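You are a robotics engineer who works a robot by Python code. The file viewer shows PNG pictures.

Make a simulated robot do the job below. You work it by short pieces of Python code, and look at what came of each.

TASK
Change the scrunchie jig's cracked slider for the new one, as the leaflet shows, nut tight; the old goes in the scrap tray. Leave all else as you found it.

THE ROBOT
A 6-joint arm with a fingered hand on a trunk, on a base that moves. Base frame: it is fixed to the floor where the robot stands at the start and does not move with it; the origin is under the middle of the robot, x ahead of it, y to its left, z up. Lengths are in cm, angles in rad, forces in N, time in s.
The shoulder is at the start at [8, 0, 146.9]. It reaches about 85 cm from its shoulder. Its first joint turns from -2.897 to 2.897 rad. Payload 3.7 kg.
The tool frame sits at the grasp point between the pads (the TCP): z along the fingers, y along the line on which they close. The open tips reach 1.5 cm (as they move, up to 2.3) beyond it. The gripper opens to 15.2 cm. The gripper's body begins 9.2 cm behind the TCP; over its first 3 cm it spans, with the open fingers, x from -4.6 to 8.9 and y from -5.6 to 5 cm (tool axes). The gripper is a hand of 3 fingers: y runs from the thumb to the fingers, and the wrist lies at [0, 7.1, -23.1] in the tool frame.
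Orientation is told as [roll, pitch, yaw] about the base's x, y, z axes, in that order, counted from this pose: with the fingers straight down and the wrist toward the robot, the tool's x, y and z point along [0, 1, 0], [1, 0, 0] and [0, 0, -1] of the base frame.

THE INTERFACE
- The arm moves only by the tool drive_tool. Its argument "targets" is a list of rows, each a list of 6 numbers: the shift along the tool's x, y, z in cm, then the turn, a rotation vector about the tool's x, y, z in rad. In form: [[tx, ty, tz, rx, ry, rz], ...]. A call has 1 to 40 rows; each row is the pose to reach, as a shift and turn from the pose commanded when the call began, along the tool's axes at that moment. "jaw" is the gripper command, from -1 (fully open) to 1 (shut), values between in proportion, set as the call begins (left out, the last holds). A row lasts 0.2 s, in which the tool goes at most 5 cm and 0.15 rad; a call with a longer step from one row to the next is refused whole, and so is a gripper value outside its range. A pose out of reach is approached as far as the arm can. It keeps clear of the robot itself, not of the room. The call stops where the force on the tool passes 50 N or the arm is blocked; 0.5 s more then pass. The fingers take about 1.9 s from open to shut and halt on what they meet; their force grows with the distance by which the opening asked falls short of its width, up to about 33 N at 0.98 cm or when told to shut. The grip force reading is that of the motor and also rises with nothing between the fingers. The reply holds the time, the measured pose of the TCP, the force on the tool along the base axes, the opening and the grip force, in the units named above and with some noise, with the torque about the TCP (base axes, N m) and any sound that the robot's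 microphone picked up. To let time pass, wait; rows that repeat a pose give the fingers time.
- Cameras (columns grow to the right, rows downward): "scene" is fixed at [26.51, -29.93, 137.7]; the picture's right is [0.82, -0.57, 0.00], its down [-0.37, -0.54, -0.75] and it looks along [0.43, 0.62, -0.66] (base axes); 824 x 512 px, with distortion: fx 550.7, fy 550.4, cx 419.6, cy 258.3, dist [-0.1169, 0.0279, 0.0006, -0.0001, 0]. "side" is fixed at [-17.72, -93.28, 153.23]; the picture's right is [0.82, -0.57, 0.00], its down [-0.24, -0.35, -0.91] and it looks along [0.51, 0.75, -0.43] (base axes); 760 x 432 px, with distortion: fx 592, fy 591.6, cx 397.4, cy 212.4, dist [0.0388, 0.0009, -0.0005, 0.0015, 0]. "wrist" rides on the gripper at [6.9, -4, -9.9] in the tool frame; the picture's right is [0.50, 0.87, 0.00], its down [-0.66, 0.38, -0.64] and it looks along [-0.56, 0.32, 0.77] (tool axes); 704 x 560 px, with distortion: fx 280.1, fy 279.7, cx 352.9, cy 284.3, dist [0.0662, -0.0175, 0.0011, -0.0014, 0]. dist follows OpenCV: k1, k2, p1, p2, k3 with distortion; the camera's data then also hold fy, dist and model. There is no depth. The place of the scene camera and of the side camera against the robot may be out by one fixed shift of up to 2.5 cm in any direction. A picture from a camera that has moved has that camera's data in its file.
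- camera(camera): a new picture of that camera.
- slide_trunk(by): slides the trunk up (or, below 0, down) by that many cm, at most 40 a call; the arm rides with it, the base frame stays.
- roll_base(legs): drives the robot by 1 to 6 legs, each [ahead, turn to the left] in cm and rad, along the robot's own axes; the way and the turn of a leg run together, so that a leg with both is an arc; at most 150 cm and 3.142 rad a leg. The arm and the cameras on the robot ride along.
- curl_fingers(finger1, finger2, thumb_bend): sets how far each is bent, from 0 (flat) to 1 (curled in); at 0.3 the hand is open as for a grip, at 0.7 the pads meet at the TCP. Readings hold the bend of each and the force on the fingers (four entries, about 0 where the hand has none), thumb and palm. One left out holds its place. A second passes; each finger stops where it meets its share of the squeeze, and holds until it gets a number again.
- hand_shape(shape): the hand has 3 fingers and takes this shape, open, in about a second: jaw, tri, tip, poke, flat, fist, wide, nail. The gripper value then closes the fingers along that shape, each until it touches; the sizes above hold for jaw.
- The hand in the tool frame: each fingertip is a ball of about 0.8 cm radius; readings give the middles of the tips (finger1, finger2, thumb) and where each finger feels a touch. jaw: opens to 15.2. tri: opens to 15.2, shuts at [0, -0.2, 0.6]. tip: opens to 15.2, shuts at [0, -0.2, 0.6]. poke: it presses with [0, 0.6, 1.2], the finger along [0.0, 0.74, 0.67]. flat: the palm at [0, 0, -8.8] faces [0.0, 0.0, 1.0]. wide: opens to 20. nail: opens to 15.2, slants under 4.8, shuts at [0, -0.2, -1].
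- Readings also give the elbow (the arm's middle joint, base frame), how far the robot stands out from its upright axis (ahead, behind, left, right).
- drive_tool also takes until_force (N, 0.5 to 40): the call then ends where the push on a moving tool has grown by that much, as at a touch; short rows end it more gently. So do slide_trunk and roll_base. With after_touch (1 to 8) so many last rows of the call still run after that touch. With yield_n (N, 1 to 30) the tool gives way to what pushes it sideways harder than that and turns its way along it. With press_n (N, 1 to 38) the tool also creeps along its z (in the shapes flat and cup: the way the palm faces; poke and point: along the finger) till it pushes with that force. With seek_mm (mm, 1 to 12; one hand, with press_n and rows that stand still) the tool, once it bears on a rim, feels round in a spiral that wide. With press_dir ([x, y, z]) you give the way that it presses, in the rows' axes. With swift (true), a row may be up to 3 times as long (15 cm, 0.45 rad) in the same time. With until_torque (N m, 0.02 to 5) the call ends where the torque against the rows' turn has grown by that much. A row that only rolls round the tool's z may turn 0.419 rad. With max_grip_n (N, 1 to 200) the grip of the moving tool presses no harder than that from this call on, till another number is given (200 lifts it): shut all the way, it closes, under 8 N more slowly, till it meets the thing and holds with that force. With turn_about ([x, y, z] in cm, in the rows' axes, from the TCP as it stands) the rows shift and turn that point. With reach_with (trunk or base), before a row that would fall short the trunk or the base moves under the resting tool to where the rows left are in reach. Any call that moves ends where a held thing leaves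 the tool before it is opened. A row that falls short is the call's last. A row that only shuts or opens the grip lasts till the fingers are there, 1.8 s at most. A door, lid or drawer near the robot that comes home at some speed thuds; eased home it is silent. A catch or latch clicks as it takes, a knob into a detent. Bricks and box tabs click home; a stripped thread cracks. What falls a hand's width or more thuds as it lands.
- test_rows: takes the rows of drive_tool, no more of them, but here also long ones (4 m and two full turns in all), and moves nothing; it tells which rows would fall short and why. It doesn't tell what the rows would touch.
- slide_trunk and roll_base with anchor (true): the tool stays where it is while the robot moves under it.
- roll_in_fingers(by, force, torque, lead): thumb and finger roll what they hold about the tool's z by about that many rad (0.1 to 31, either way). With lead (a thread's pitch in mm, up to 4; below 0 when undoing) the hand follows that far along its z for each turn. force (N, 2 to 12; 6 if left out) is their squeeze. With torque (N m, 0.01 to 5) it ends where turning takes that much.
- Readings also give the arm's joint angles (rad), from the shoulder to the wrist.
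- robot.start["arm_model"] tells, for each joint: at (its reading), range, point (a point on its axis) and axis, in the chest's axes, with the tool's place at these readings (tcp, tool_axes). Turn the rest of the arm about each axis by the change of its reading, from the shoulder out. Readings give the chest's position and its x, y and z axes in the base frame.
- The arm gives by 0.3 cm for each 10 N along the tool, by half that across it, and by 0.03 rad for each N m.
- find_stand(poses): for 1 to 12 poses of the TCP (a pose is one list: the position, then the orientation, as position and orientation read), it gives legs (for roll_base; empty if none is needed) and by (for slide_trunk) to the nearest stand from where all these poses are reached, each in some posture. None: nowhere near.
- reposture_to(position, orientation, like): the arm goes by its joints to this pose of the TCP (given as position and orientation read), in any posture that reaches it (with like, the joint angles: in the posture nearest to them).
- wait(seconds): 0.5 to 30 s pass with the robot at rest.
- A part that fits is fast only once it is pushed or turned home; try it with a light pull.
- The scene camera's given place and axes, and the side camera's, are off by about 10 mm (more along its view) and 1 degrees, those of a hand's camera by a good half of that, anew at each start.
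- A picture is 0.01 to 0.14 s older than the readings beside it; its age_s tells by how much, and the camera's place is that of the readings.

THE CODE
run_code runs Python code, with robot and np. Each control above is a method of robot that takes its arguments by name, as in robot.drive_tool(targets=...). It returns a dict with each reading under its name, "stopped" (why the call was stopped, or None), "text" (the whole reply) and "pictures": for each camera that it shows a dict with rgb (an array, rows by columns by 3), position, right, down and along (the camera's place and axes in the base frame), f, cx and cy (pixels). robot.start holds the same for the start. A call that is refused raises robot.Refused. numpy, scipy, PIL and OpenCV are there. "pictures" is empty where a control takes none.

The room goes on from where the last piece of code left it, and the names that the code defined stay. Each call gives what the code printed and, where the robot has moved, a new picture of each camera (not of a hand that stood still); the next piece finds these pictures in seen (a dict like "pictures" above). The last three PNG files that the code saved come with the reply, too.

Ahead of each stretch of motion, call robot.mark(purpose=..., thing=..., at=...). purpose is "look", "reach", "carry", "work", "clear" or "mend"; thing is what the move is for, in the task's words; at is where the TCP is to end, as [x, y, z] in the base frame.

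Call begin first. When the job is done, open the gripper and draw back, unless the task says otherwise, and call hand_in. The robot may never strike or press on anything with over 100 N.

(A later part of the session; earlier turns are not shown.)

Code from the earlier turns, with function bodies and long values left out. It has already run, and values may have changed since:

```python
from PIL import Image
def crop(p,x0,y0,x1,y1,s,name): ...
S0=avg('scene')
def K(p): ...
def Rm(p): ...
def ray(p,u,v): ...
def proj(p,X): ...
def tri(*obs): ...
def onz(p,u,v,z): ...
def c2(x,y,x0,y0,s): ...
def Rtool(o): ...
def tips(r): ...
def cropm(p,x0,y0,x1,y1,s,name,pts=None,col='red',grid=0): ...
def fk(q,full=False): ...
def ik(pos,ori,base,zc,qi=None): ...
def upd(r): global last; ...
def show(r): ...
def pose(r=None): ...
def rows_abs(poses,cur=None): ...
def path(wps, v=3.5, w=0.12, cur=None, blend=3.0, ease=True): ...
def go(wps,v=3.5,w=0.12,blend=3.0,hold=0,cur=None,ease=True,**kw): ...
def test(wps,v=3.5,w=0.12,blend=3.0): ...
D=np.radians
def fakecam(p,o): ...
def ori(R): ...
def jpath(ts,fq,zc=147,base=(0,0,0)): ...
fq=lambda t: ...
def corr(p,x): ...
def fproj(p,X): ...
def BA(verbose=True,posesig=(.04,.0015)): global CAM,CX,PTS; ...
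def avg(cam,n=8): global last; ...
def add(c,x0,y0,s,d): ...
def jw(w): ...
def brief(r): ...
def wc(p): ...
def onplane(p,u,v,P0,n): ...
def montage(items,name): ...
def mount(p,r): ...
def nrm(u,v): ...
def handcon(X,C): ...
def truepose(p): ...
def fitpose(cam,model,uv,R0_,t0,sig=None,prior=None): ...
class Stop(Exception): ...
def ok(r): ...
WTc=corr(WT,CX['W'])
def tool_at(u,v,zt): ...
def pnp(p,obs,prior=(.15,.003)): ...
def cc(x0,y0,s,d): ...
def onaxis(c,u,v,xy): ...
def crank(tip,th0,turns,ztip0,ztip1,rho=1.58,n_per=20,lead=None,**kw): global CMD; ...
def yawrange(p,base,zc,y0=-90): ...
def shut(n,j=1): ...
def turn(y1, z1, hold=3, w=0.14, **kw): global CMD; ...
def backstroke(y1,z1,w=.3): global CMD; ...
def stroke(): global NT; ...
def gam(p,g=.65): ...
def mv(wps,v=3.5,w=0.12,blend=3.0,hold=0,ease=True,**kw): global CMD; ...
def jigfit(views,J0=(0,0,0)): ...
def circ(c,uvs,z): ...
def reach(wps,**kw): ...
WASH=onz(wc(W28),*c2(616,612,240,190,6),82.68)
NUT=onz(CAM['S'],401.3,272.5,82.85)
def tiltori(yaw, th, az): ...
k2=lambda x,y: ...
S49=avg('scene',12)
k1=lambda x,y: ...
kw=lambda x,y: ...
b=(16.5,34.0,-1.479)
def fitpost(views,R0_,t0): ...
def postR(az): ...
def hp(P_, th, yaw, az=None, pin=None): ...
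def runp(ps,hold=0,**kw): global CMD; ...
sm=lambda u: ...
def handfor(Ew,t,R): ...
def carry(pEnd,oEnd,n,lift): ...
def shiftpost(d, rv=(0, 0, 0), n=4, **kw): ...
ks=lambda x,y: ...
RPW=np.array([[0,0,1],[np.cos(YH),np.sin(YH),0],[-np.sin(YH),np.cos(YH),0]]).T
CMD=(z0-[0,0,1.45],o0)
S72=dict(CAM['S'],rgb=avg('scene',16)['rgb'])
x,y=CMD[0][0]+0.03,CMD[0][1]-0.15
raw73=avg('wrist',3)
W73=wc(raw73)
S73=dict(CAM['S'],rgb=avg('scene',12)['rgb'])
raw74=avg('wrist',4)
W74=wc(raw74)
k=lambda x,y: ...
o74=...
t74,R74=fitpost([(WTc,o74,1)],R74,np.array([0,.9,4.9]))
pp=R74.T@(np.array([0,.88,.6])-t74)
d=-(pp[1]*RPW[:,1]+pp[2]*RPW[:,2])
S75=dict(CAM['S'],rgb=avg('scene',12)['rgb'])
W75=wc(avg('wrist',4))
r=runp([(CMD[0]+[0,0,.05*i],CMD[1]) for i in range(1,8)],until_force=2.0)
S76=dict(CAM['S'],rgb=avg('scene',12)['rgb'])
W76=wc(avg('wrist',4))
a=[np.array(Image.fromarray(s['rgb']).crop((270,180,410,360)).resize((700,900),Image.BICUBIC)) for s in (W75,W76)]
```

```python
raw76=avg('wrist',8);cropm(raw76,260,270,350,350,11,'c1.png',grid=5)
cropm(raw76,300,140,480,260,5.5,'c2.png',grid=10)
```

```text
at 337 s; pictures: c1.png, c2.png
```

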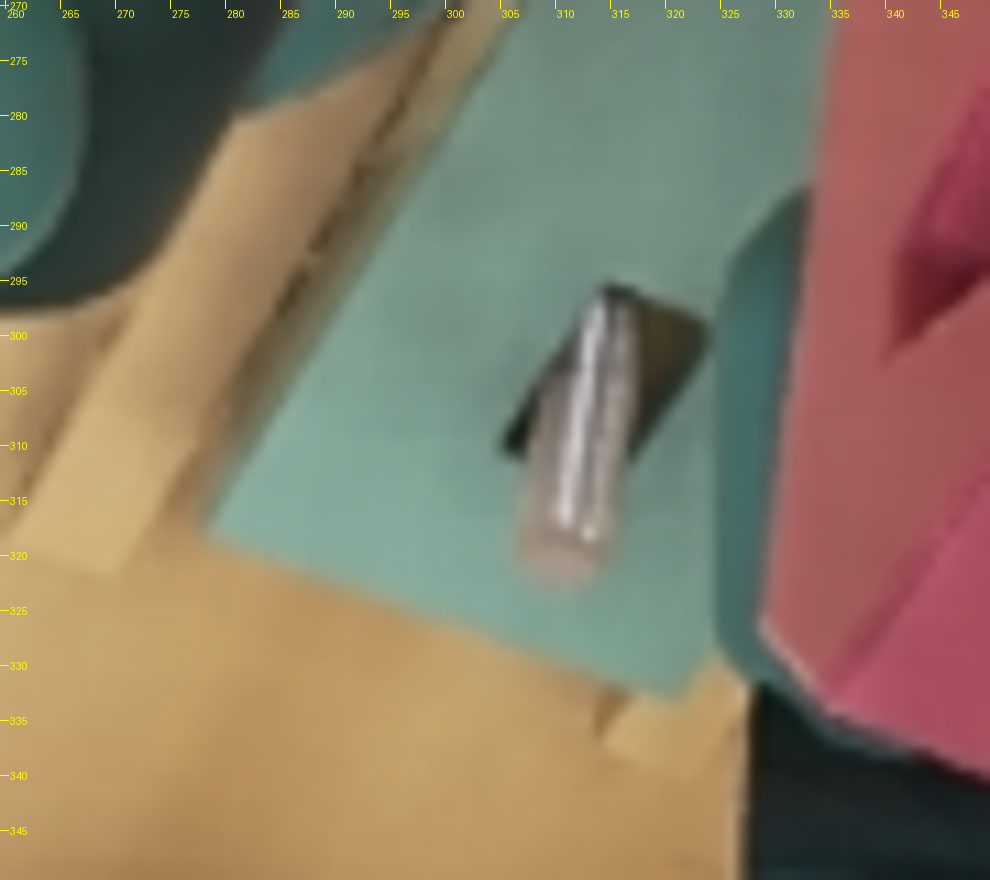

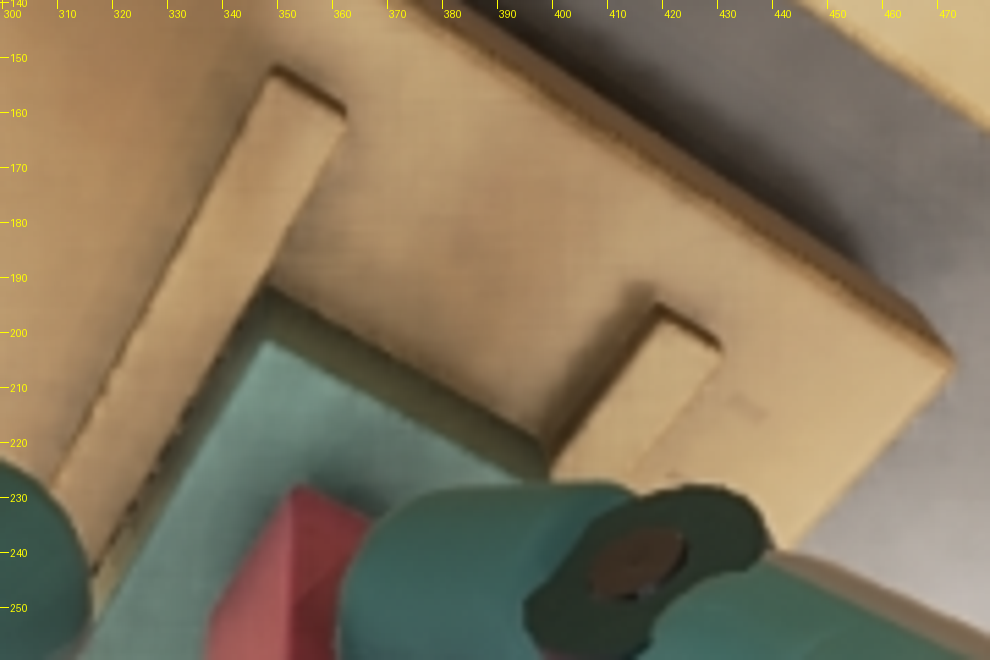

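```python
k=lambda x,y:c2(x,y,260,270,11);k2=lambda x,y:c2(x,y,300,140,5.5)
obs={'railFR':k2(347,122),'railN':k2(724,356),'bdNR':k2(955,372),'railFL':k(120,575),'stud':k(566,562)}
Wp76=pnp(raw76,obs,prior=(.25,.004));print((fproj(Wp76,np.array([PTS[a] for a in obs]))-np.array(list(obs.values()))).round(1).tolist())
s1,s2,s4=[onz(Wp76,*k(*a),85.5) for a in [(608,280),(716,322),(497,455)]]
print('slot',s1,s2,s4,'centre',(s2+s4)/2,'stud',onz(Wp76,*k(566,562),86.84))
print('FL',onz(Wp76,*k(205,532),85.5),'FR',onz(Wp76,*k2(268,340),85.5),PTS['sl_FL'].round(2),PTS['sl_FR'].round(2))
print('post shF',onz(Wp76,*k2(297,485),85.8))
```

```text
pnp shift [0.03 0.09 0.06] res 1.2
[[0.5, 0.0], [-0.6, -0.3], [-0.1, -0.3], [0.2, -0.7], [0.0, 1.2]]
slot [65.64 10.1  85.5 ] [64.93 10.11 85.5 ] [65.67 11.78 85.5 ] centre [65.3   10.945 85.5  ] stud [65.33 11.07 86.84]
FL [67.04 13.28 85.5 ] FR [66.64  3.4  85.5 ] [67.02 13.53 85.54] [66.64  3.64 85.49]
post shF [65.78  4.44 85.8 ]
at 337 s; pictures: none, as the robot has not moved
```

```python
robot.mark(purpose='work',thing='post',at=(CMD[0]+[-0.04,0.24,-0.45]).round(2).tolist())
c0=CMD[0].copy();oo=CMD[1].copy()
ps=[(c0+np.array(d),oo) for d in [(-.02,.1,-.08),(-.04,.2,-.16),(-.05,.25,-.24),(-.06,.25,-.34),(-.06,.25,-.46),(-.06,.25,-.58),(-.06,.25,-.68)]]
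r=runp(ps,until_force=4.0);brief(r)
if r['stopped']: CMD=(np.array([*ps[-1][0][:2],pose(r)[0][2]]),oo)
S77=dict(CAM['S'],rgb=avg('scene',12)['rgb']);raw77=avg('wrist',6)
a=[np.array(Image.fromarray(s['rgb']).crop((470,240,560,320)).resize((720,640),Image.BICUBIC)) for s in (S49,S77)]
Image.fromarray(np.hstack(a)).save('c2.png')
cropm(raw77,260,140,480,360,4.5,'c1.png',grid=10)
```

```text
None t 339.1 p [65.65, 5.39, 88.84] [0.006, 0.003, 3.104] F [0.8, -0.6, 1.4] M [-0.05, -0.02, 0.01] w 2.08 g 5.5 [5.5, 4.8, 0.1, 0.0, 0.1, 0.1] [[1.46, 0.91, 0.5], [-1.49, 0.92, 0.49], [-0.02, -2.4, 0.65]] ['touch: [[0.93, 0.85, 0.49], [-0.92, 0.84, 0.56], -]', "joints allow a turn about the tool's z of: [0.175, -1.92]"]
at 339 s; pictures: scene, wrist, side, c2.png, c1.png
```

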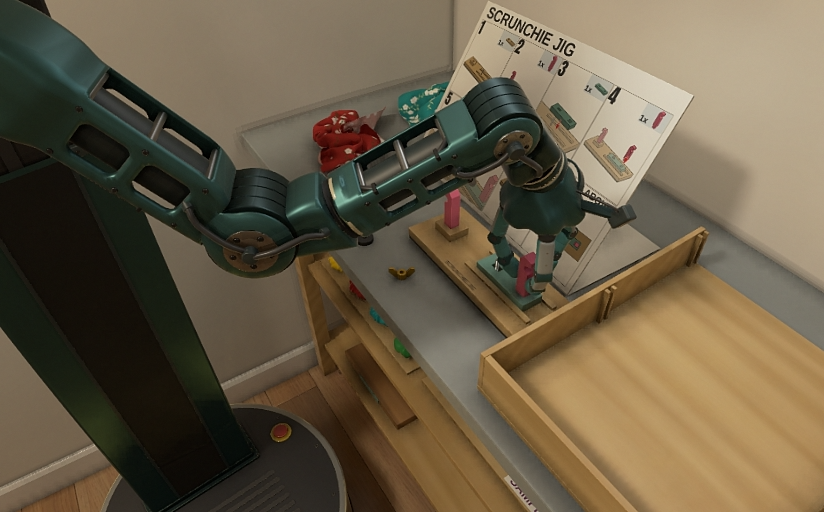

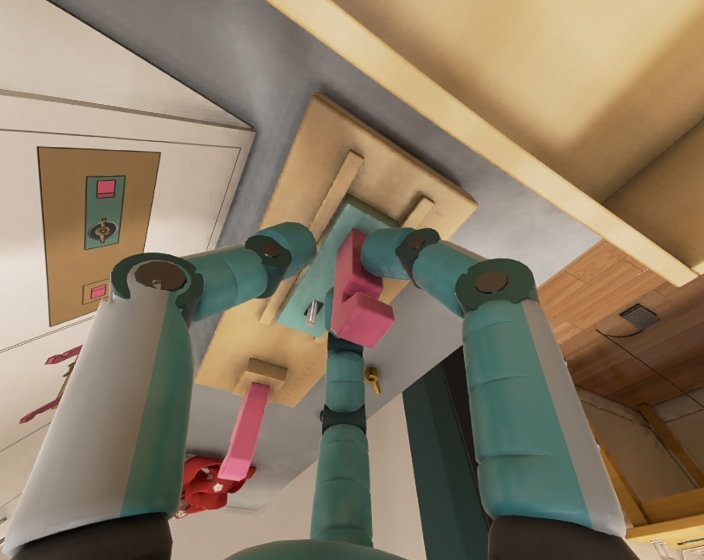

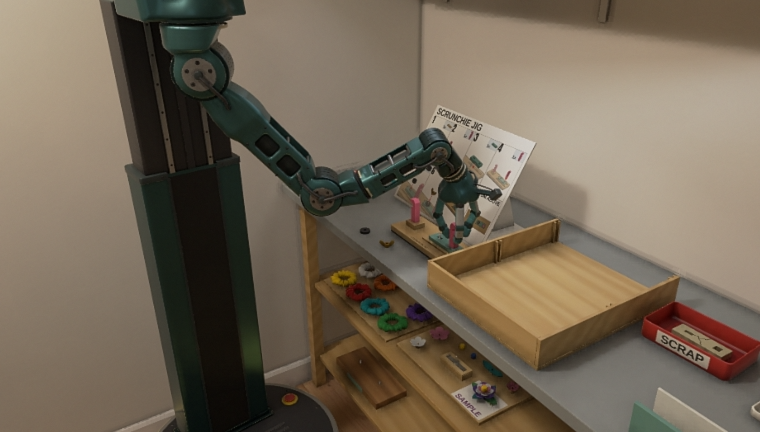

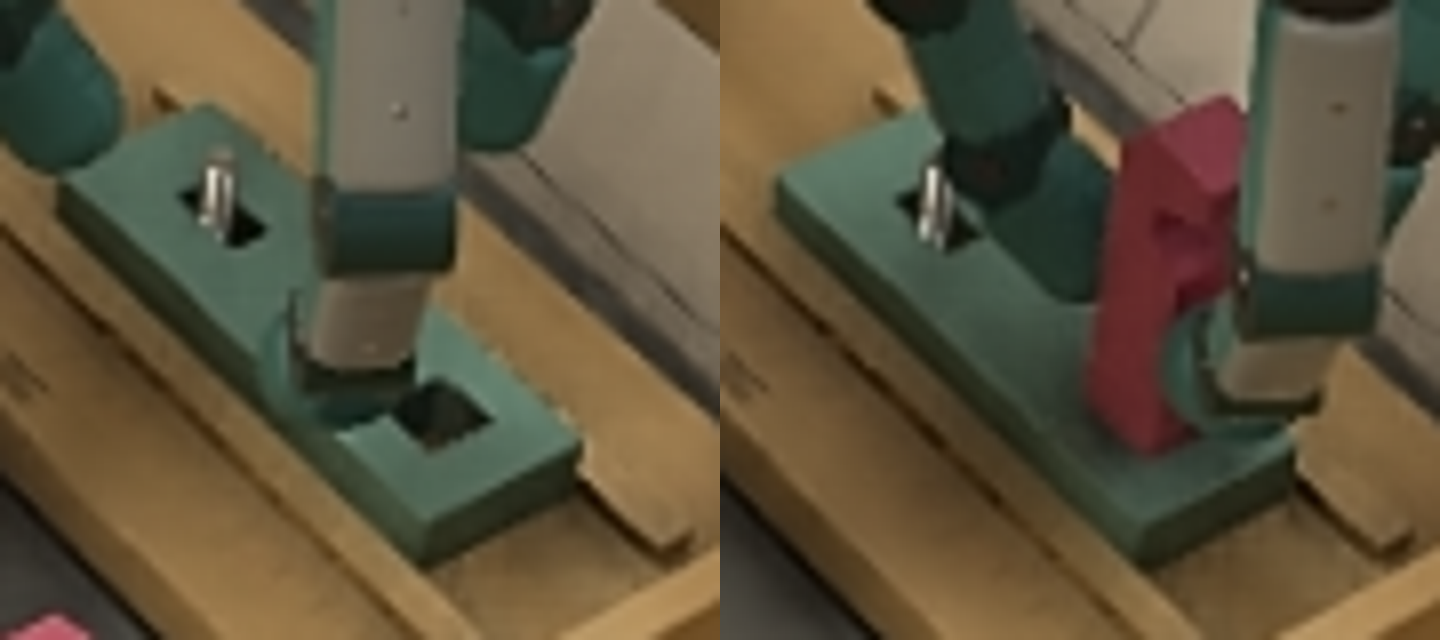

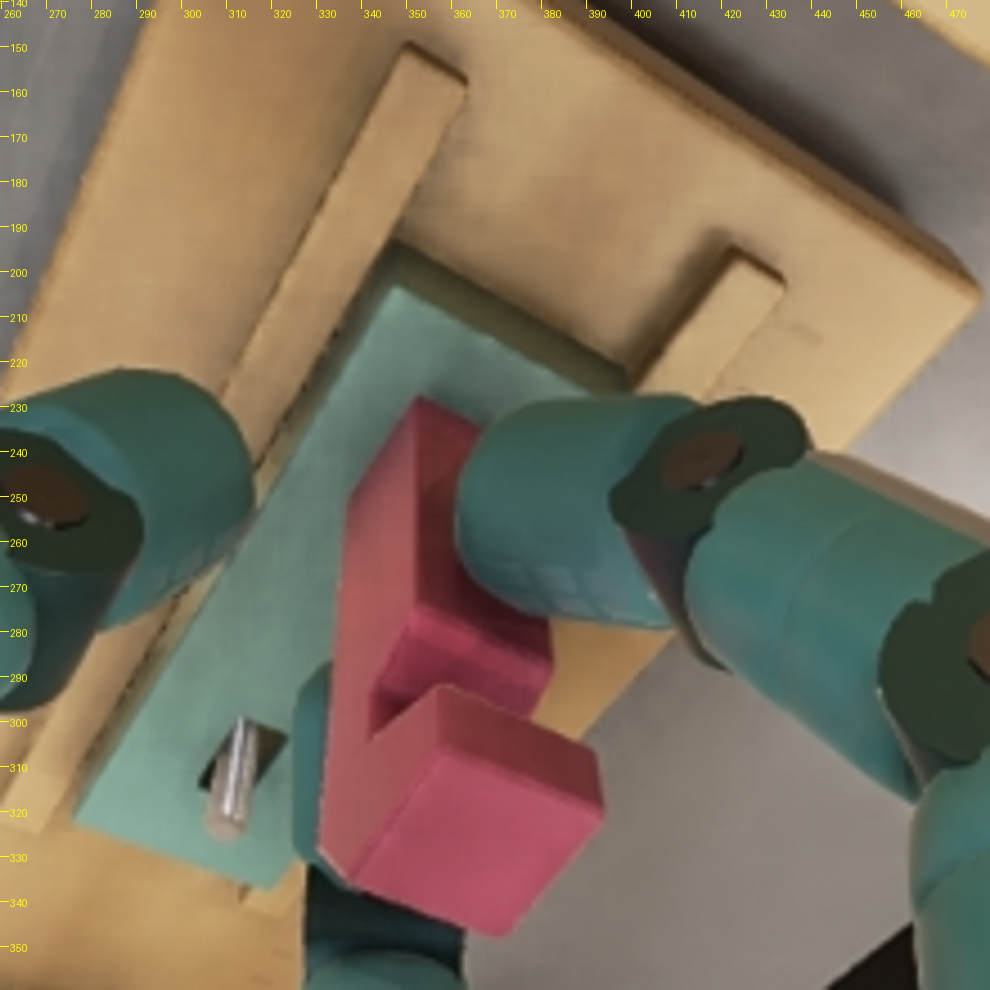

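```python
print(WASH,NUT)
for zc in (133,135,137,139):
    print(zc,'washer',[[y for y,q in yawrange([55.2,30.3,z],b,zc,-130)] for z in (81.7,86)],'nut',[[y for y,q in yawrange([55.5,20,z],b,zc,-130)] for z in (83.6,88)],'stud',[[y for y,q in yawrange([65.3,11.2,z],b,zc,-130)] for z in (85.3,88,90)],'via',[y for y,q in yawrange([59,16,96],b,zc,-150)])
```

```text
[55.24 30.47 82.68] [55.47 20.04 82.85]
133 washer [[-164, -74], [-164, -86]] nut [[-180, -94], [-178, -106]] stud [[-188, -64], [-188, -84], [-188, -94]] via [-180, -126]
135 washer [[-166, -68], [-164, -82]] nut [[-180, -90], [-180, -102]] stud [[-188, -74], [-188, -60], [-188, -84]] via [-182, -120]
137 washer [[-166, -62], [-164, -76]] nut [[-180, -82], [-180, -96]] stud [[-188, -84], [-188, -70], [-188, -60]] via [-182, -114]
139 washer [[-166, -52], [-166, -70]] nut [[-180, -74], [-180, -90]] stud [[-190, -94], [-188, -80], [-188, -70]] via [-182, -110]
at 339 s; pictures: none, as the robot has not moved
```

```python
robot.mark(purpose='clear',thing='post',at=[65.7,5.4,94.4])
ok(upd(robot.drive_tool(targets=[[0,0,-0.1,0,0,0]],jaw=jw(4.6))));CMD=(CMD[0]+[0,0,.1],CMD[1])
r=ok(upd(robot.slide_trunk(by=5.6)));CMD=(CMD[0]+[0,0,5.6],CMD[1]);print(r['chest position'])
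S78=dict(CAM['S'],rgb=avg('scene',8)['rgb'])
robot.mark(purpose='reach',thing='washer',at=[55.15,30.25,81.8])
r=ok(mv([[63,9,96.3,D(-170)],[56.5,20,96,D(-135)]],v=3))
r=ok(upd(robot.hand_shape(shape='nail')))
S79=dict(CAM['S'],rgb=avg('scene',8)['rgb'])
r=ok(mv([[55.2,28.5,92,D(-115)],[55.15,30.25,87,D(-102)],[55.15,30.25,84.0,D(-100)]],v=2.6,jaw=jw(3.9),max_grip_n=5))
raw80=avg('wrist',6);W80=wc(raw80);print(truepose(raw80))
cropm(W80,260,170,440,350,5,'c1.png',pts=[WASH],grid=10)
a=[np.array(Image.fromarray(s['rgb']).crop((470,240,560,320)).resize((720,640),Image.BICUBIC)) for s in (S0,S79)]
Image.fromarray(np.hstack(a)).save('c2.png')
```

```text
None t 340.2 p [65.67, 5.41, 88.81] [0.006, 0.001, 3.104] F [-0.7, -0.5, 0.3] M [0.01, -0.01, -0.02] w 4.42 g 0.1 [0.0, 0.0, 0.0, 0.0, 0.0, 0.0] [[2.59, 1.45, 0.62], [-2.58, 1.5, 0.57], [-0.05, -3.19, 0.58]] ["joints allow a turn about the tool's z of: [0.175, -1.92]"]
None t 341.5 p [65.67, 5.35, 94.46] [0.006, 0.001, 3.104] F [0.1, 0.2, -0.4] M [-0.01, 0.0, -0.03] w 4.47 g 0.1 [0.0, 0.0, 0.0, 0.1, 0.0, 0.0] [[2.59, 1.45, 0.62], [-2.71, 1.56, 0.63], [-0.05, -3.19, 0.58]] []
[16.38, 33.93, 135.46]
None t 343.5 p [56.52, 19.91, 95.76] [0.004, -0.009, -2.357] F [-0.2, 1.1, -0.6] M [-0.02, -0.01, -0.02] w 4.47 g 0.1 [0.0, 0.1, 0.1, 0.1, 0.0, 0.0] [[2.59, 1.45, 0.62], [-2.71, 1.56, 0.63], [-0.05, -3.19, 0.58]] ["joints allow a turn about the tool's z of: [0.698, -0.175]"]
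None t 344.4 p [56.55, 19.89, 95.8] [0.0, -0.008, -2.36] F [-0.5, 0.4, 0.2] M [-0.02, -0.01, -0.02] w 14.32 g 0.0 [0.0, 0.0, 0.1, 0.0, 0.0, 0.0] [[7.23, 4.27, 0.74], [-7.08, 4.19, 0.69], [0.01, -8.33, 0.61]] []
None t 346.8 p [55.03, 30.22, 83.77] [-0.001, -0.003, -1.749] F [-0.8, -0.6, 1.5] M [0.0, 0.02, -0.03] w 4.47 g 0.1 [0.1, 0.0, 0.1, 0.1, 0.1, 0.0] [[2.28, 1.44, -1.0], [-2.43, 1.42, -0.95], [0.04, -3.4, -0.58]] ["joints allow a turn about the tool's z of: [1.047, -0.524]"]
(array([55.05398348, 30.19261161, 83.7669025 ]), array([ 6.40520537e-04, -2.82459235e-03, -1.74898987e+00]))
at 347 s; pictures: scene, wrist, side, c1.png, c2.png
```

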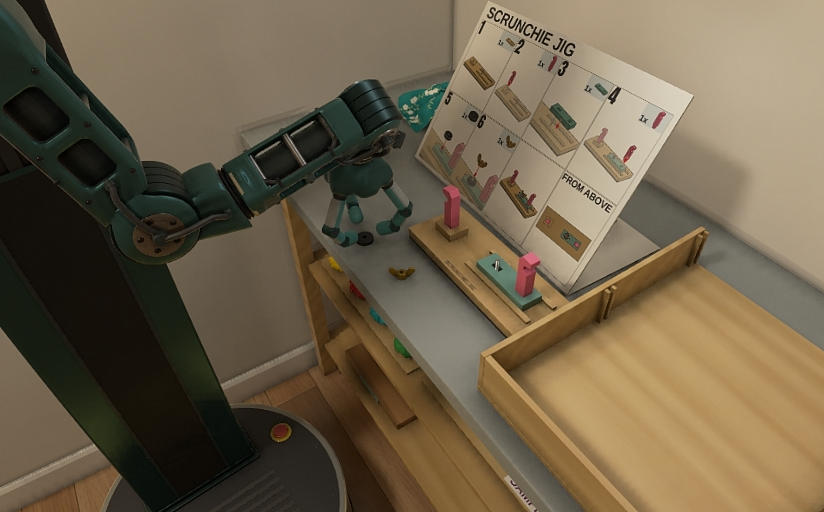

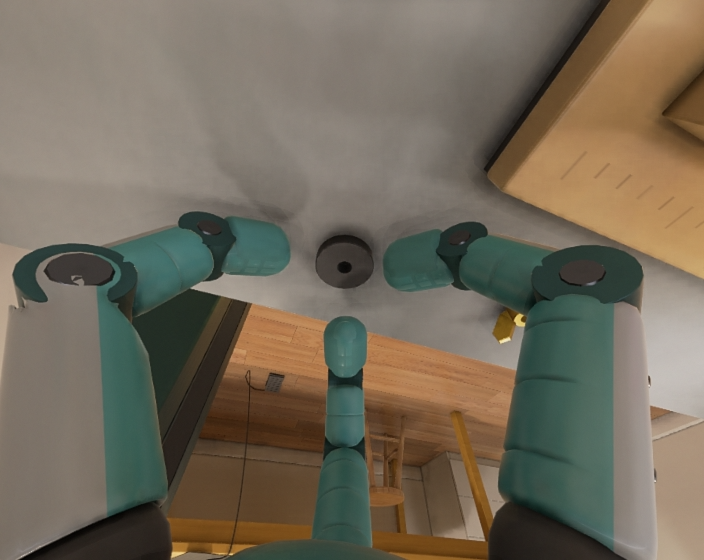

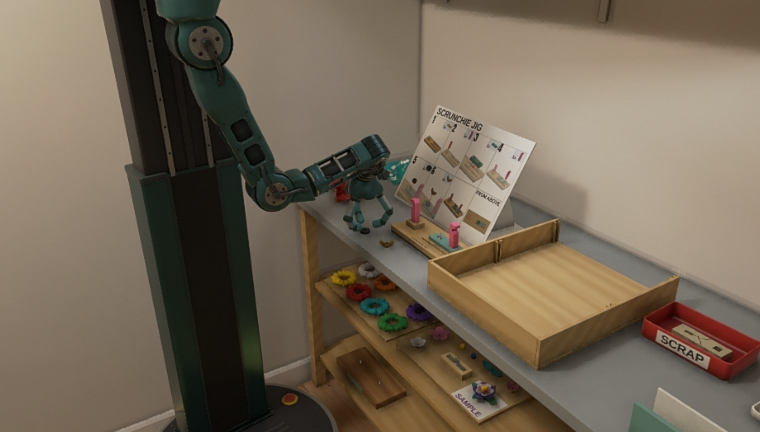

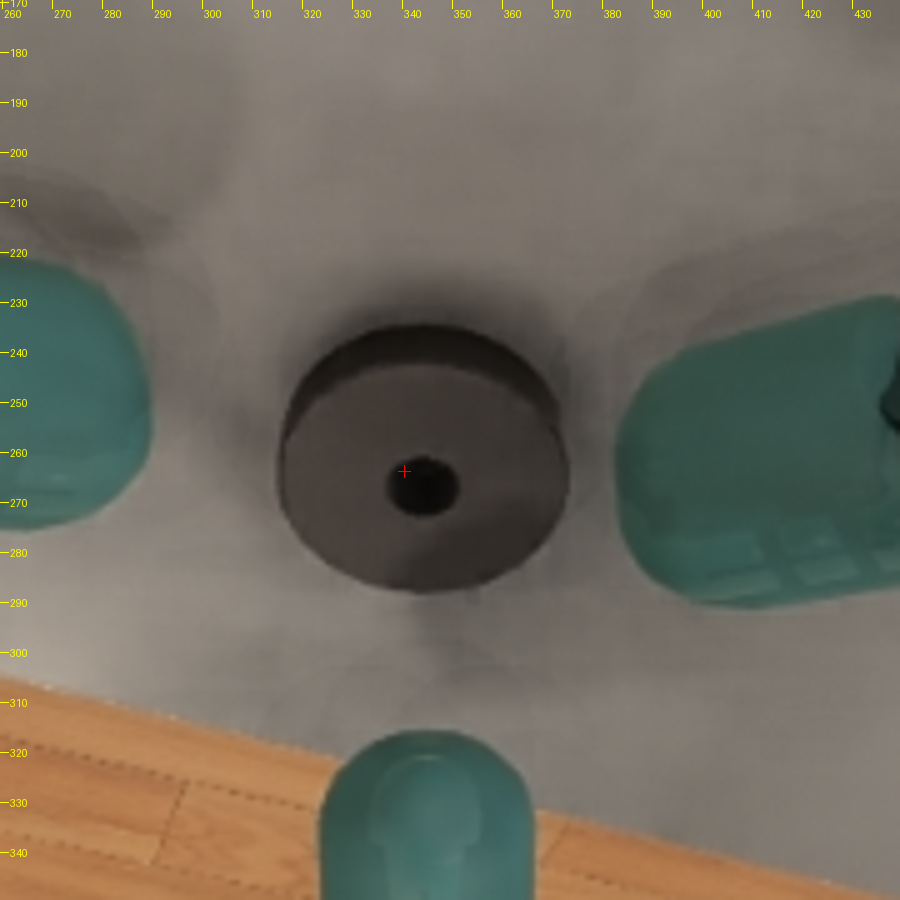

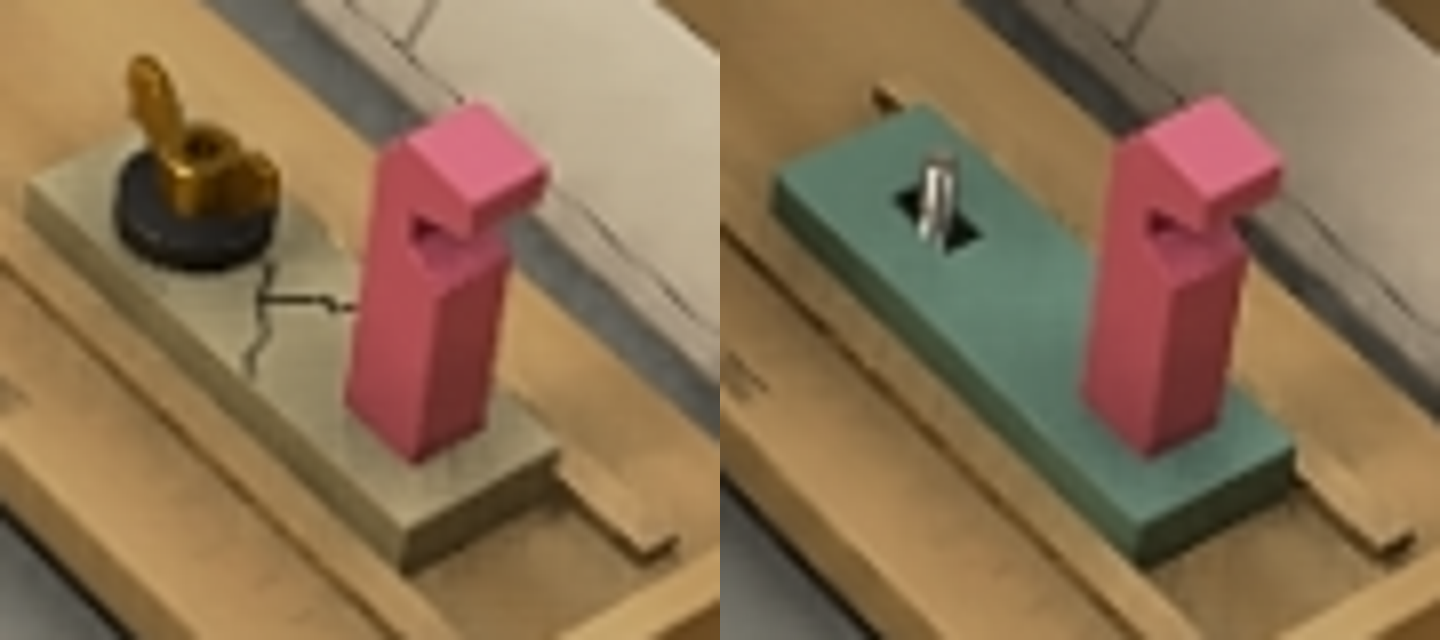

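```python
c=tool_at(*c2(423,486,260,170,5),83.77-82.7);print(c)
d=Rtool(CMD[1])@[c[0],c[1],0];print(d)
x,y=(CMD[0]+d)[:2]
r=mv([[x,y,83.0,D(-100)]],v=.5);brief(r);print(r['bend'])
```

```text
[ 0.08403554 -0.08777417  1.07      ]
[0.09800067 0.07184806 0.        ]
None t 348.0 p [55.25, 30.2, 82.77] [-0.001, -0.003, -1.749] F [-0.5, 0.0, 0.0] M [-0.01, -0.02, 0.02] w 3.91 g 0.0 [0.1, 0.0, 0.0, 0.1, 0.0, 0.0] [[2.28, 1.44, -1.0], [-2.43, 1.42, -0.95], [0.06, -2.76, -0.92]] ["joints allow a turn about the tool's z of: [1.047, -0.524]"]
[0.65, 0.65, 0.51]
at 348 s; pictures: scene, wrist, side
```

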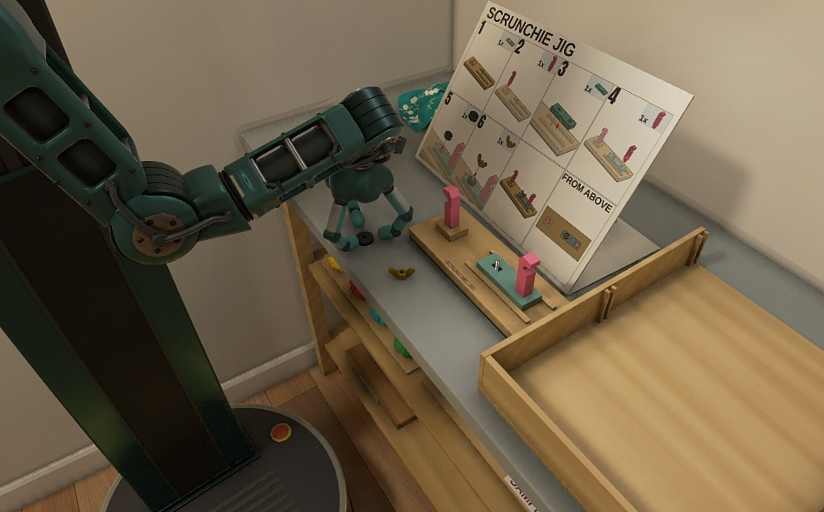

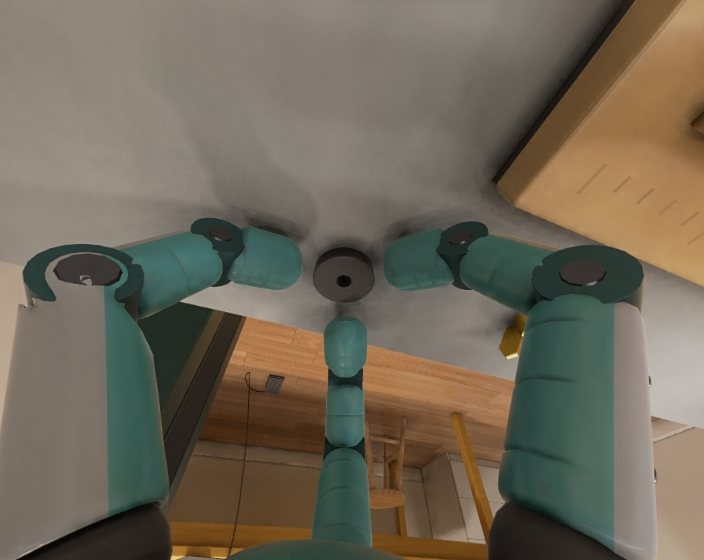

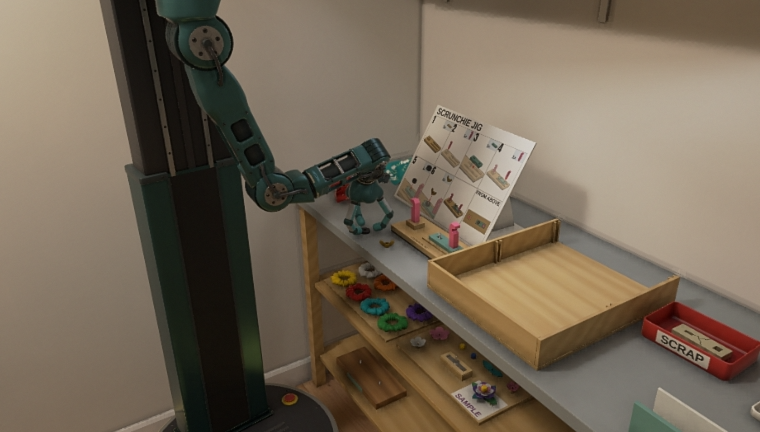

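```python
r=mv([[x,y,81.5,D(-100)]],v=.3,until_force=2.0);brief(r)
if r['stopped'] and r['position'][2]<82.15:
    r=upd(robot.drive_tool(targets=[[0]*6],jaw=1,max_grip_n=5,press_n=3));brief(r)
    CMD=(np.array([x,y,pose(r)[0][2]]),np.array([0,0,D(-100)]))
raw81=avg('wrist',4);W81=wc(raw81)
cropm(W81,260,200,440,380,5,'c1.png',grid=10)
```

```text
stopped in row 6: the force on the tool changed by as much as was asked; the commanded pose now lies on the row's line, as far along as the tool got t 349.6 p [55.22, 30.23, 81.79] [-0.001, -0.003, -1.749] F [-0.7, -0.5, -0.1] M [0.04, 0.0, 0.0] w 3.95 g 0.1 [0.0, 0.3, 0.0, 0.0, 0.6, 0.1] [[2.28, 1.44, -1.0], [-2.43, 1.42, -0.95], [0.06, -2.76, -0.92]] ['touch: [-, -, [0.0, -2.81, -0.26]]', "joints allow a turn about the tool's z of: [1.047, -0.524]", "stopped in row 6: the force on the tool changed by as much as was asked; the commanded pose now lies on the row's line, as far along as the tool got"]
None t 350.8 p [55.22, 30.19, 81.74] [0.001, -0.003, -1.751] F [-0.2, 0.4, 0.9] M [0.03, 0.08, -0.02] w 2.56 g 5.3 [2.2, 2.8, 0.0, 0.0, 1.6, 0.0] [[1.67, 0.9, -1.11], [-1.64, 1.03, -1.01], [-0.05, -2.1, -1.13]] ['touch: [[1.12, 0.79, -0.84], [-1.27, 0.6, -0.75], [-0.04, -1.73, -0.72]]', "joints allow a turn about the tool's z of: [1.047, -0.524]"]
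at 351 s; pictures: scene, wrist, side, c1.png
```

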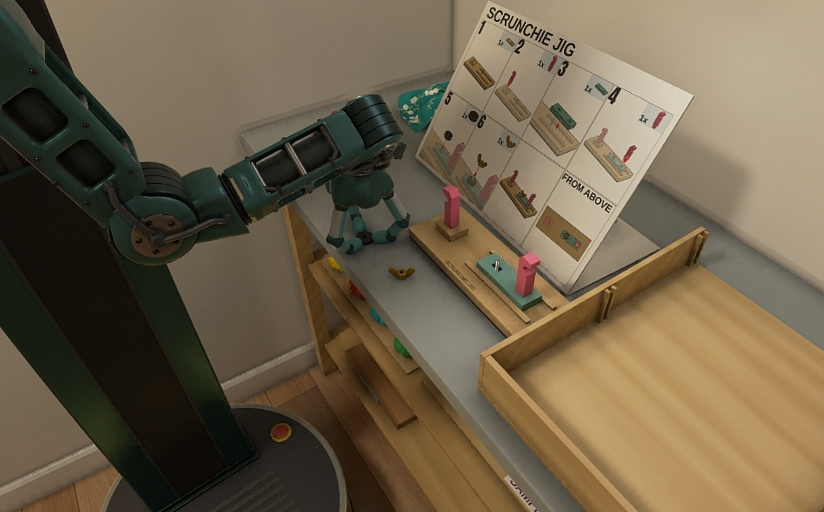

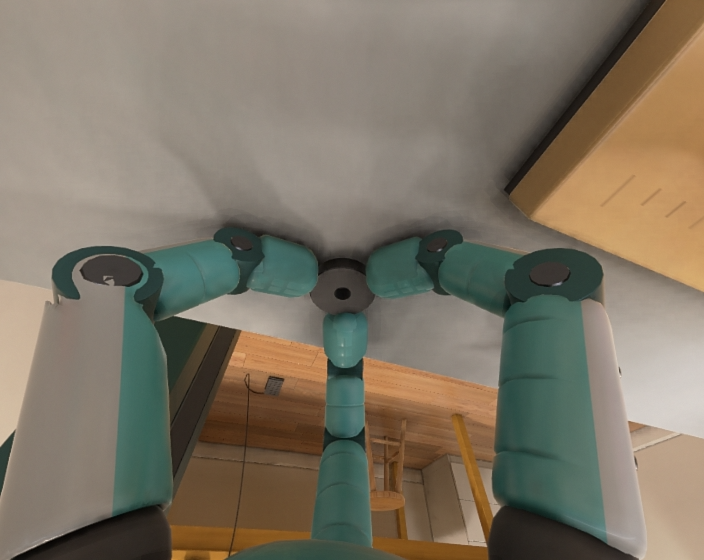

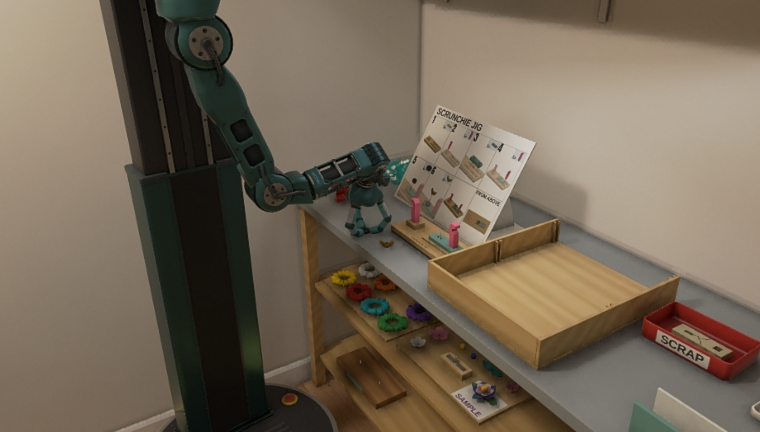

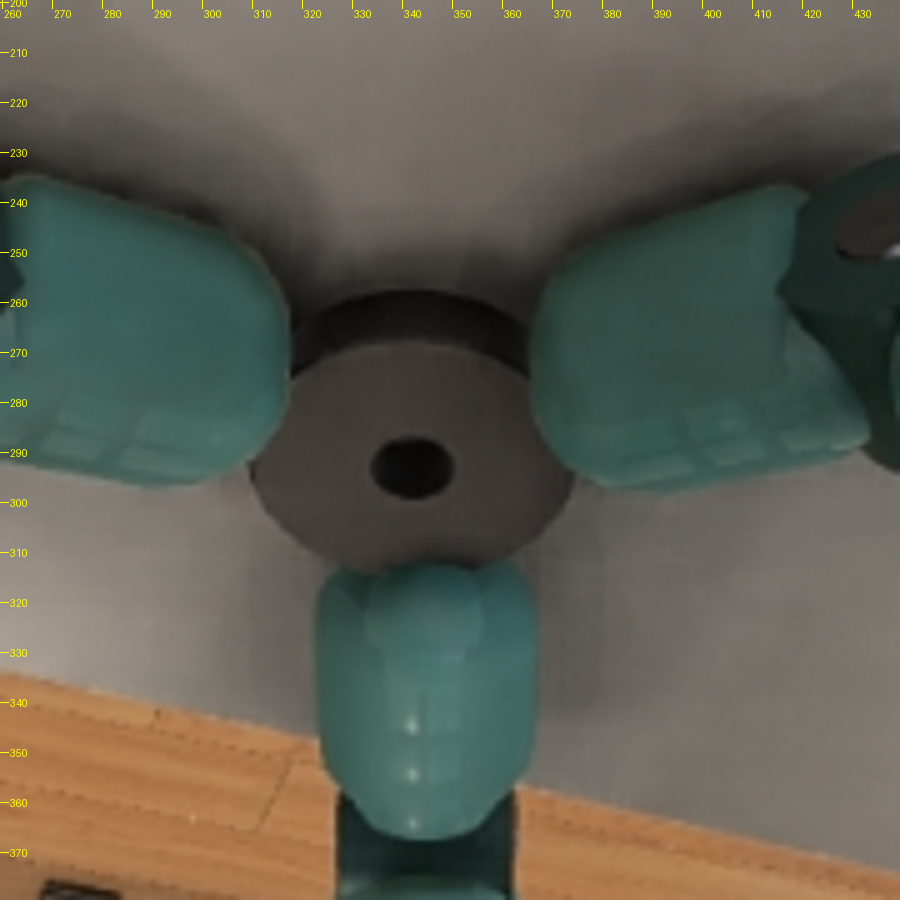

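```python
robot.mark(purpose='carry',thing='washer',at=[65.3,11.1,85.3])
r=ok(mv([[x,y,84.3,D(-100)]],v=.7))
W82=wc(avg('wrist',2));cropm(W82,260,200,440,380,4,'c3.png',grid=10)
assert r['grip_width']>2.3 and min(r['finger forces'][0],r['finger forces'][1],r['finger forces'][4])>1
wp=[[55.6,28,89.5,D(-110)],[58,19,93,D(-120)],[65.25,11.15,92.8,D(-106)],[65.25,11.15,87.8,D(-100)]]
print(reach(wp))
r=ok(mv(wp,v=2.4,blend=2.5))
raw83=avg('wrist',6);W83=wc(raw83);print(truepose(raw83))
cropm(W83,240,170,460,370,4.5,'c1.png',pts=[PTS['stud']],grid=10)
S83=dict(CAM['S'],rgb=avg('scene',16)['rgb']);cropm(S83,460,215,550,305,10,'c2.png',pts=[PTS['stud']],grid=5)
```

```text
None t 352.4 p [55.2, 30.28, 84.14] [0.001, -0.003, -1.749] F [-0.8, -0.4, 0.8] M [0.03, 0.03, 0.01] w 2.4 g 4.7 [3.4, 4.0, 0.0, 0.1, 2.4, 0.0] [[1.67, 1.0, -1.05], [-1.64, 1.03, -1.01], [0.0, -2.03, -1.06]] ['touch: [[0.94, 0.77, -0.88], [-1.11, 0.68, -0.94], [-0.18, -1.37, -0.96]]', "joints allow a turn about the tool's z of: [1.047, -0.349]"]
(True, 'every row is in reach')
None t 355.6 p [65.17, 10.98, 87.83] [0.001, -0.008, -1.741] F [-0.4, -0.3, -0.2] M [0.03, 0.04, 0.02] w 2.36 g 5.8 [3.2, 4.0, 0.0, 0.0, 2.5, 0.0] [[1.69, 0.99, -0.98], [-1.6, 0.98, -1.1], [0.0, -2.03, -1.06]] ['touch: [[1.11, 0.78, -0.94], [-1.09, 0.75, -0.92], [-0.17, -1.42, -0.89]]', "joints allow a turn about the tool's z of: [1.571, -0.524]"]
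(array([65.09960237, 11.17251912, 87.8274921 ]), array([ 4.78304730e-04, -5.16802375e-03, -1.74134353e+00]))
at 356 s; pictures: scene, wrist, side, c3.png, c1.png, c2.png
```

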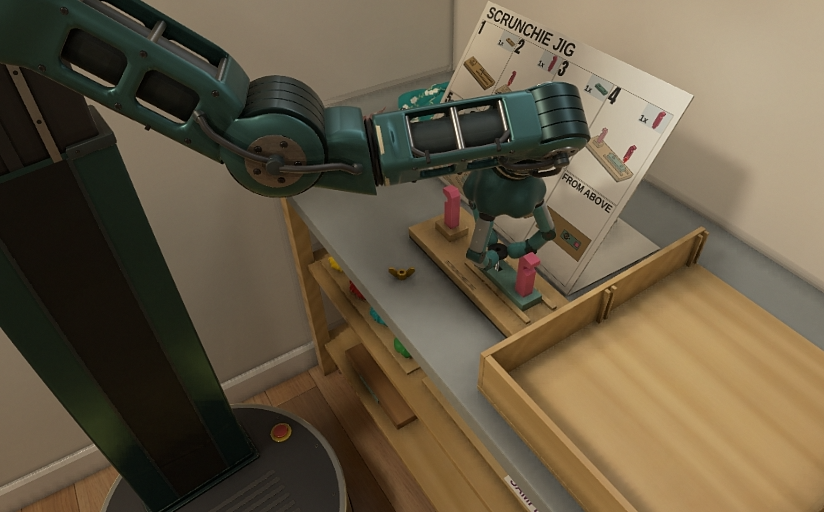

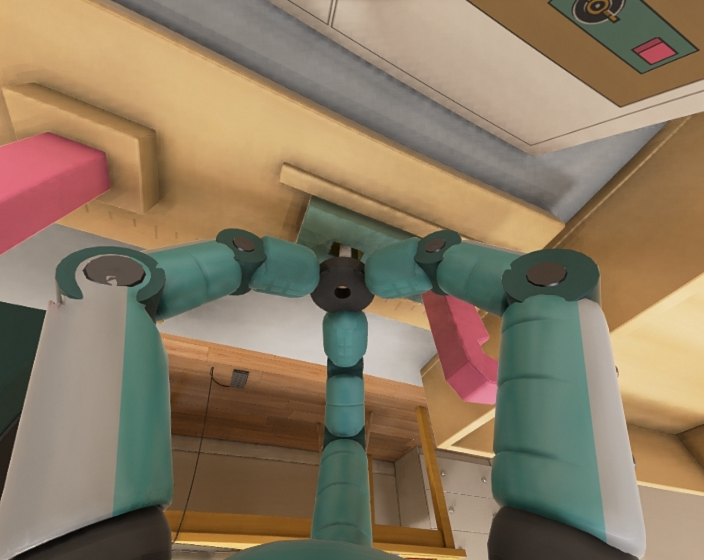

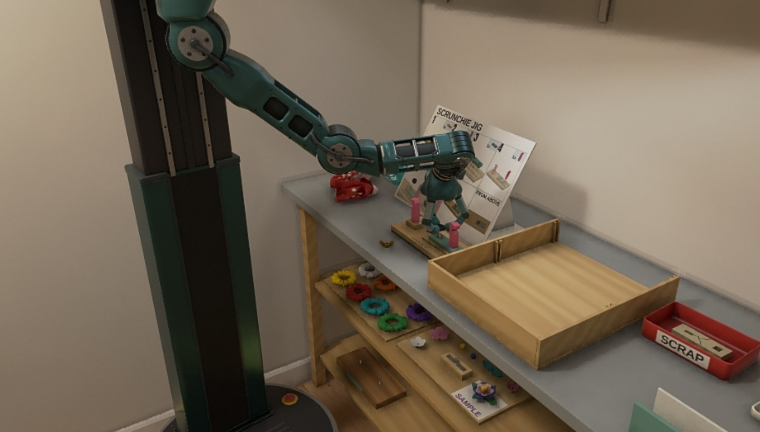

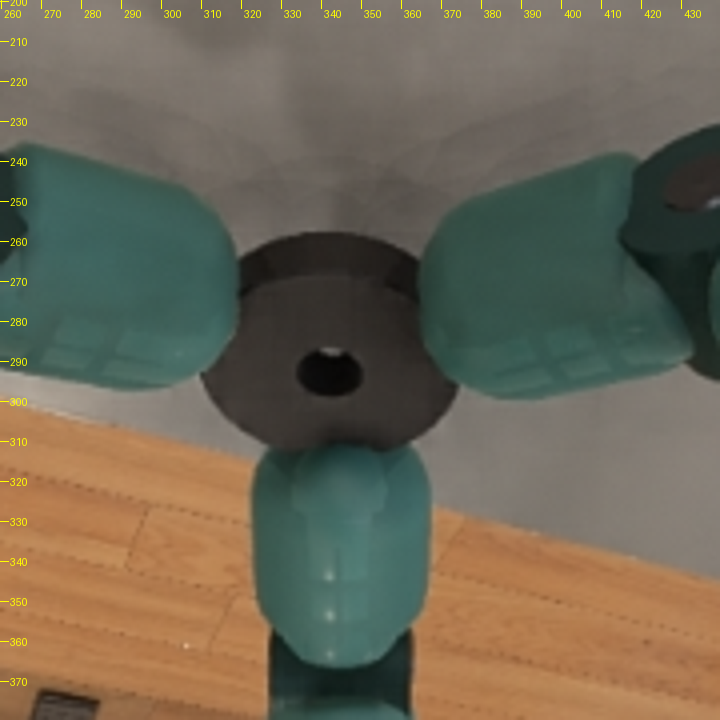

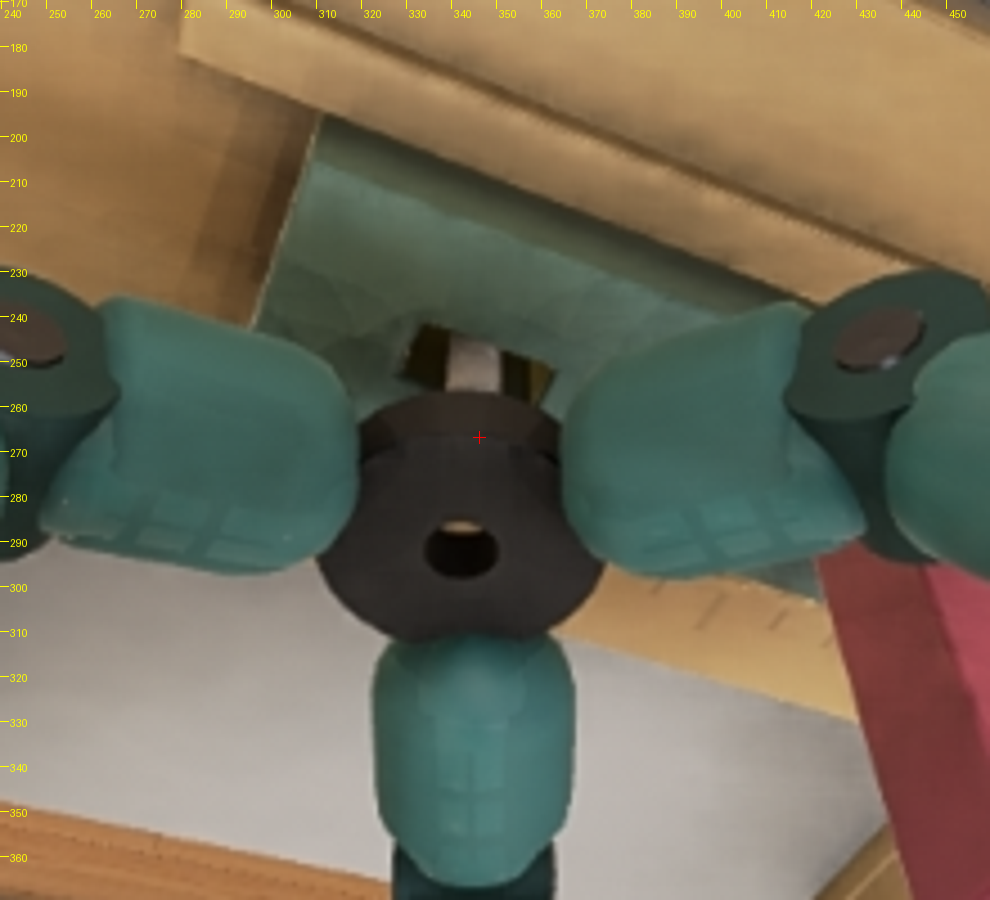

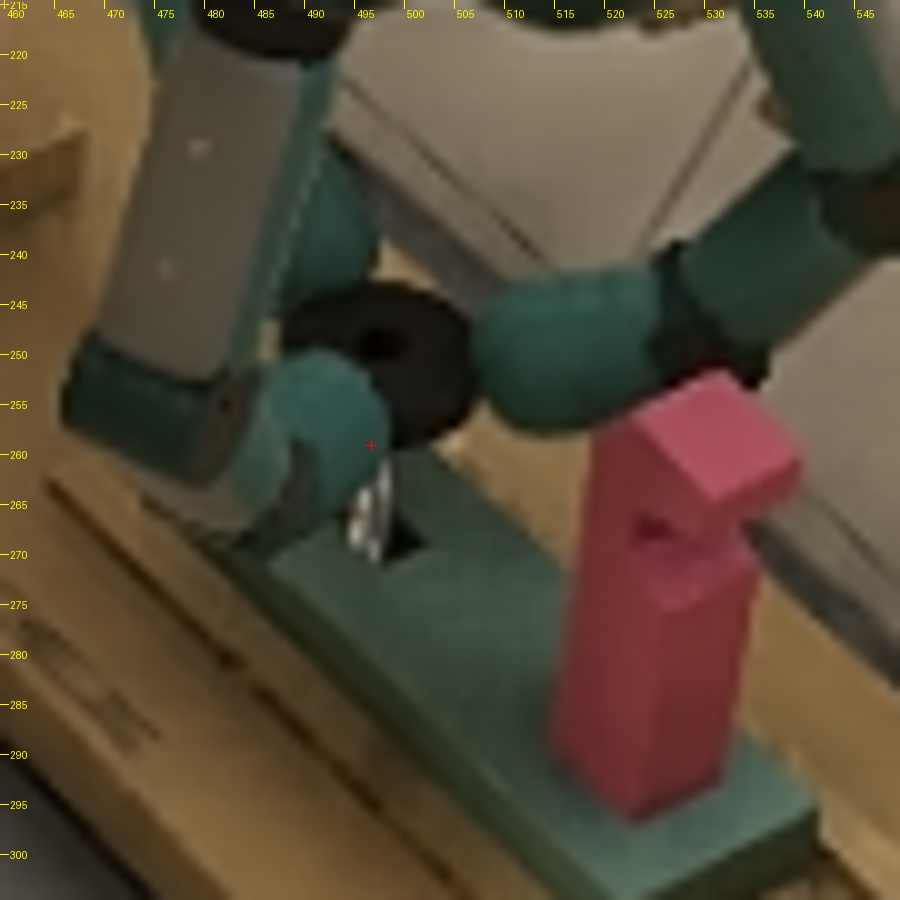

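```python
k=lambda x,y:c2(x,y,240,170,4.5);ks=lambda x,y:c2(x,y,460,215,10)
cropm(W83,480,120,600,250,7,'c1.png',pts=[PTS[n] for n in ('leafBR','leafBRin','bdFR')],grid=10)
Sg=dict(CAM['S'],rgb=S79['rgb']);cropm(Sg,485,250,510,276,32,'c2.png',pts=[PTS['stud']],grid=2)
cropm(dict(S83,rgb=(255*(S83['rgb']/255.)**.55).astype(np.uint8)),483,238,513,275,24,'c3.png',pts=[PTS['stud']],grid=2)
print(proj(Sg,PTS['stud']))
print(tri((W83,*k(462,550)),(S83,*ks(378,343))),tool_at(*k(462,550),-.93))
print('stud line',[onz(W83,*k(472,390),z) for z in (85.8,86,86.2)],proj(W83,[[65.29,11.17,z] for z in (85.5,86,86.84)]))
print('slot',onz(W83,*k(422,322),85.5),onz(W83,*k(556,370),85.5),onz(W83,*k(398,378),85.5),'railFL',onz(W83,*k(179,55),84.5),PTS['railFL'])
```

```text
[[496.70530538 259.05133032]]
(array([65.27, 11.28, 88.61]), [0.04, 0.04]) [ 0.23629935 -0.21815772 -0.93      ]
stud line [array([65.14, 11.22, 85.8 ]), array([65.27, 11.26, 86.  ]), array([65.4 , 11.31, 86.2 ])] [[346.46714713 250.88863066]
 [346.38032876 256.54317294]
 [346.22154895 266.77141669]]
slot [65.61 11.96 85.5 ] [65.53 10.36 85.5 ] [64.81 11.99 85.5 ] railFL [67.13 15.07 84.5 ] [67.26866319 15.03401454 84.45957564]
at 356 s; pictures: c1.png, c2.png, c3.png
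```

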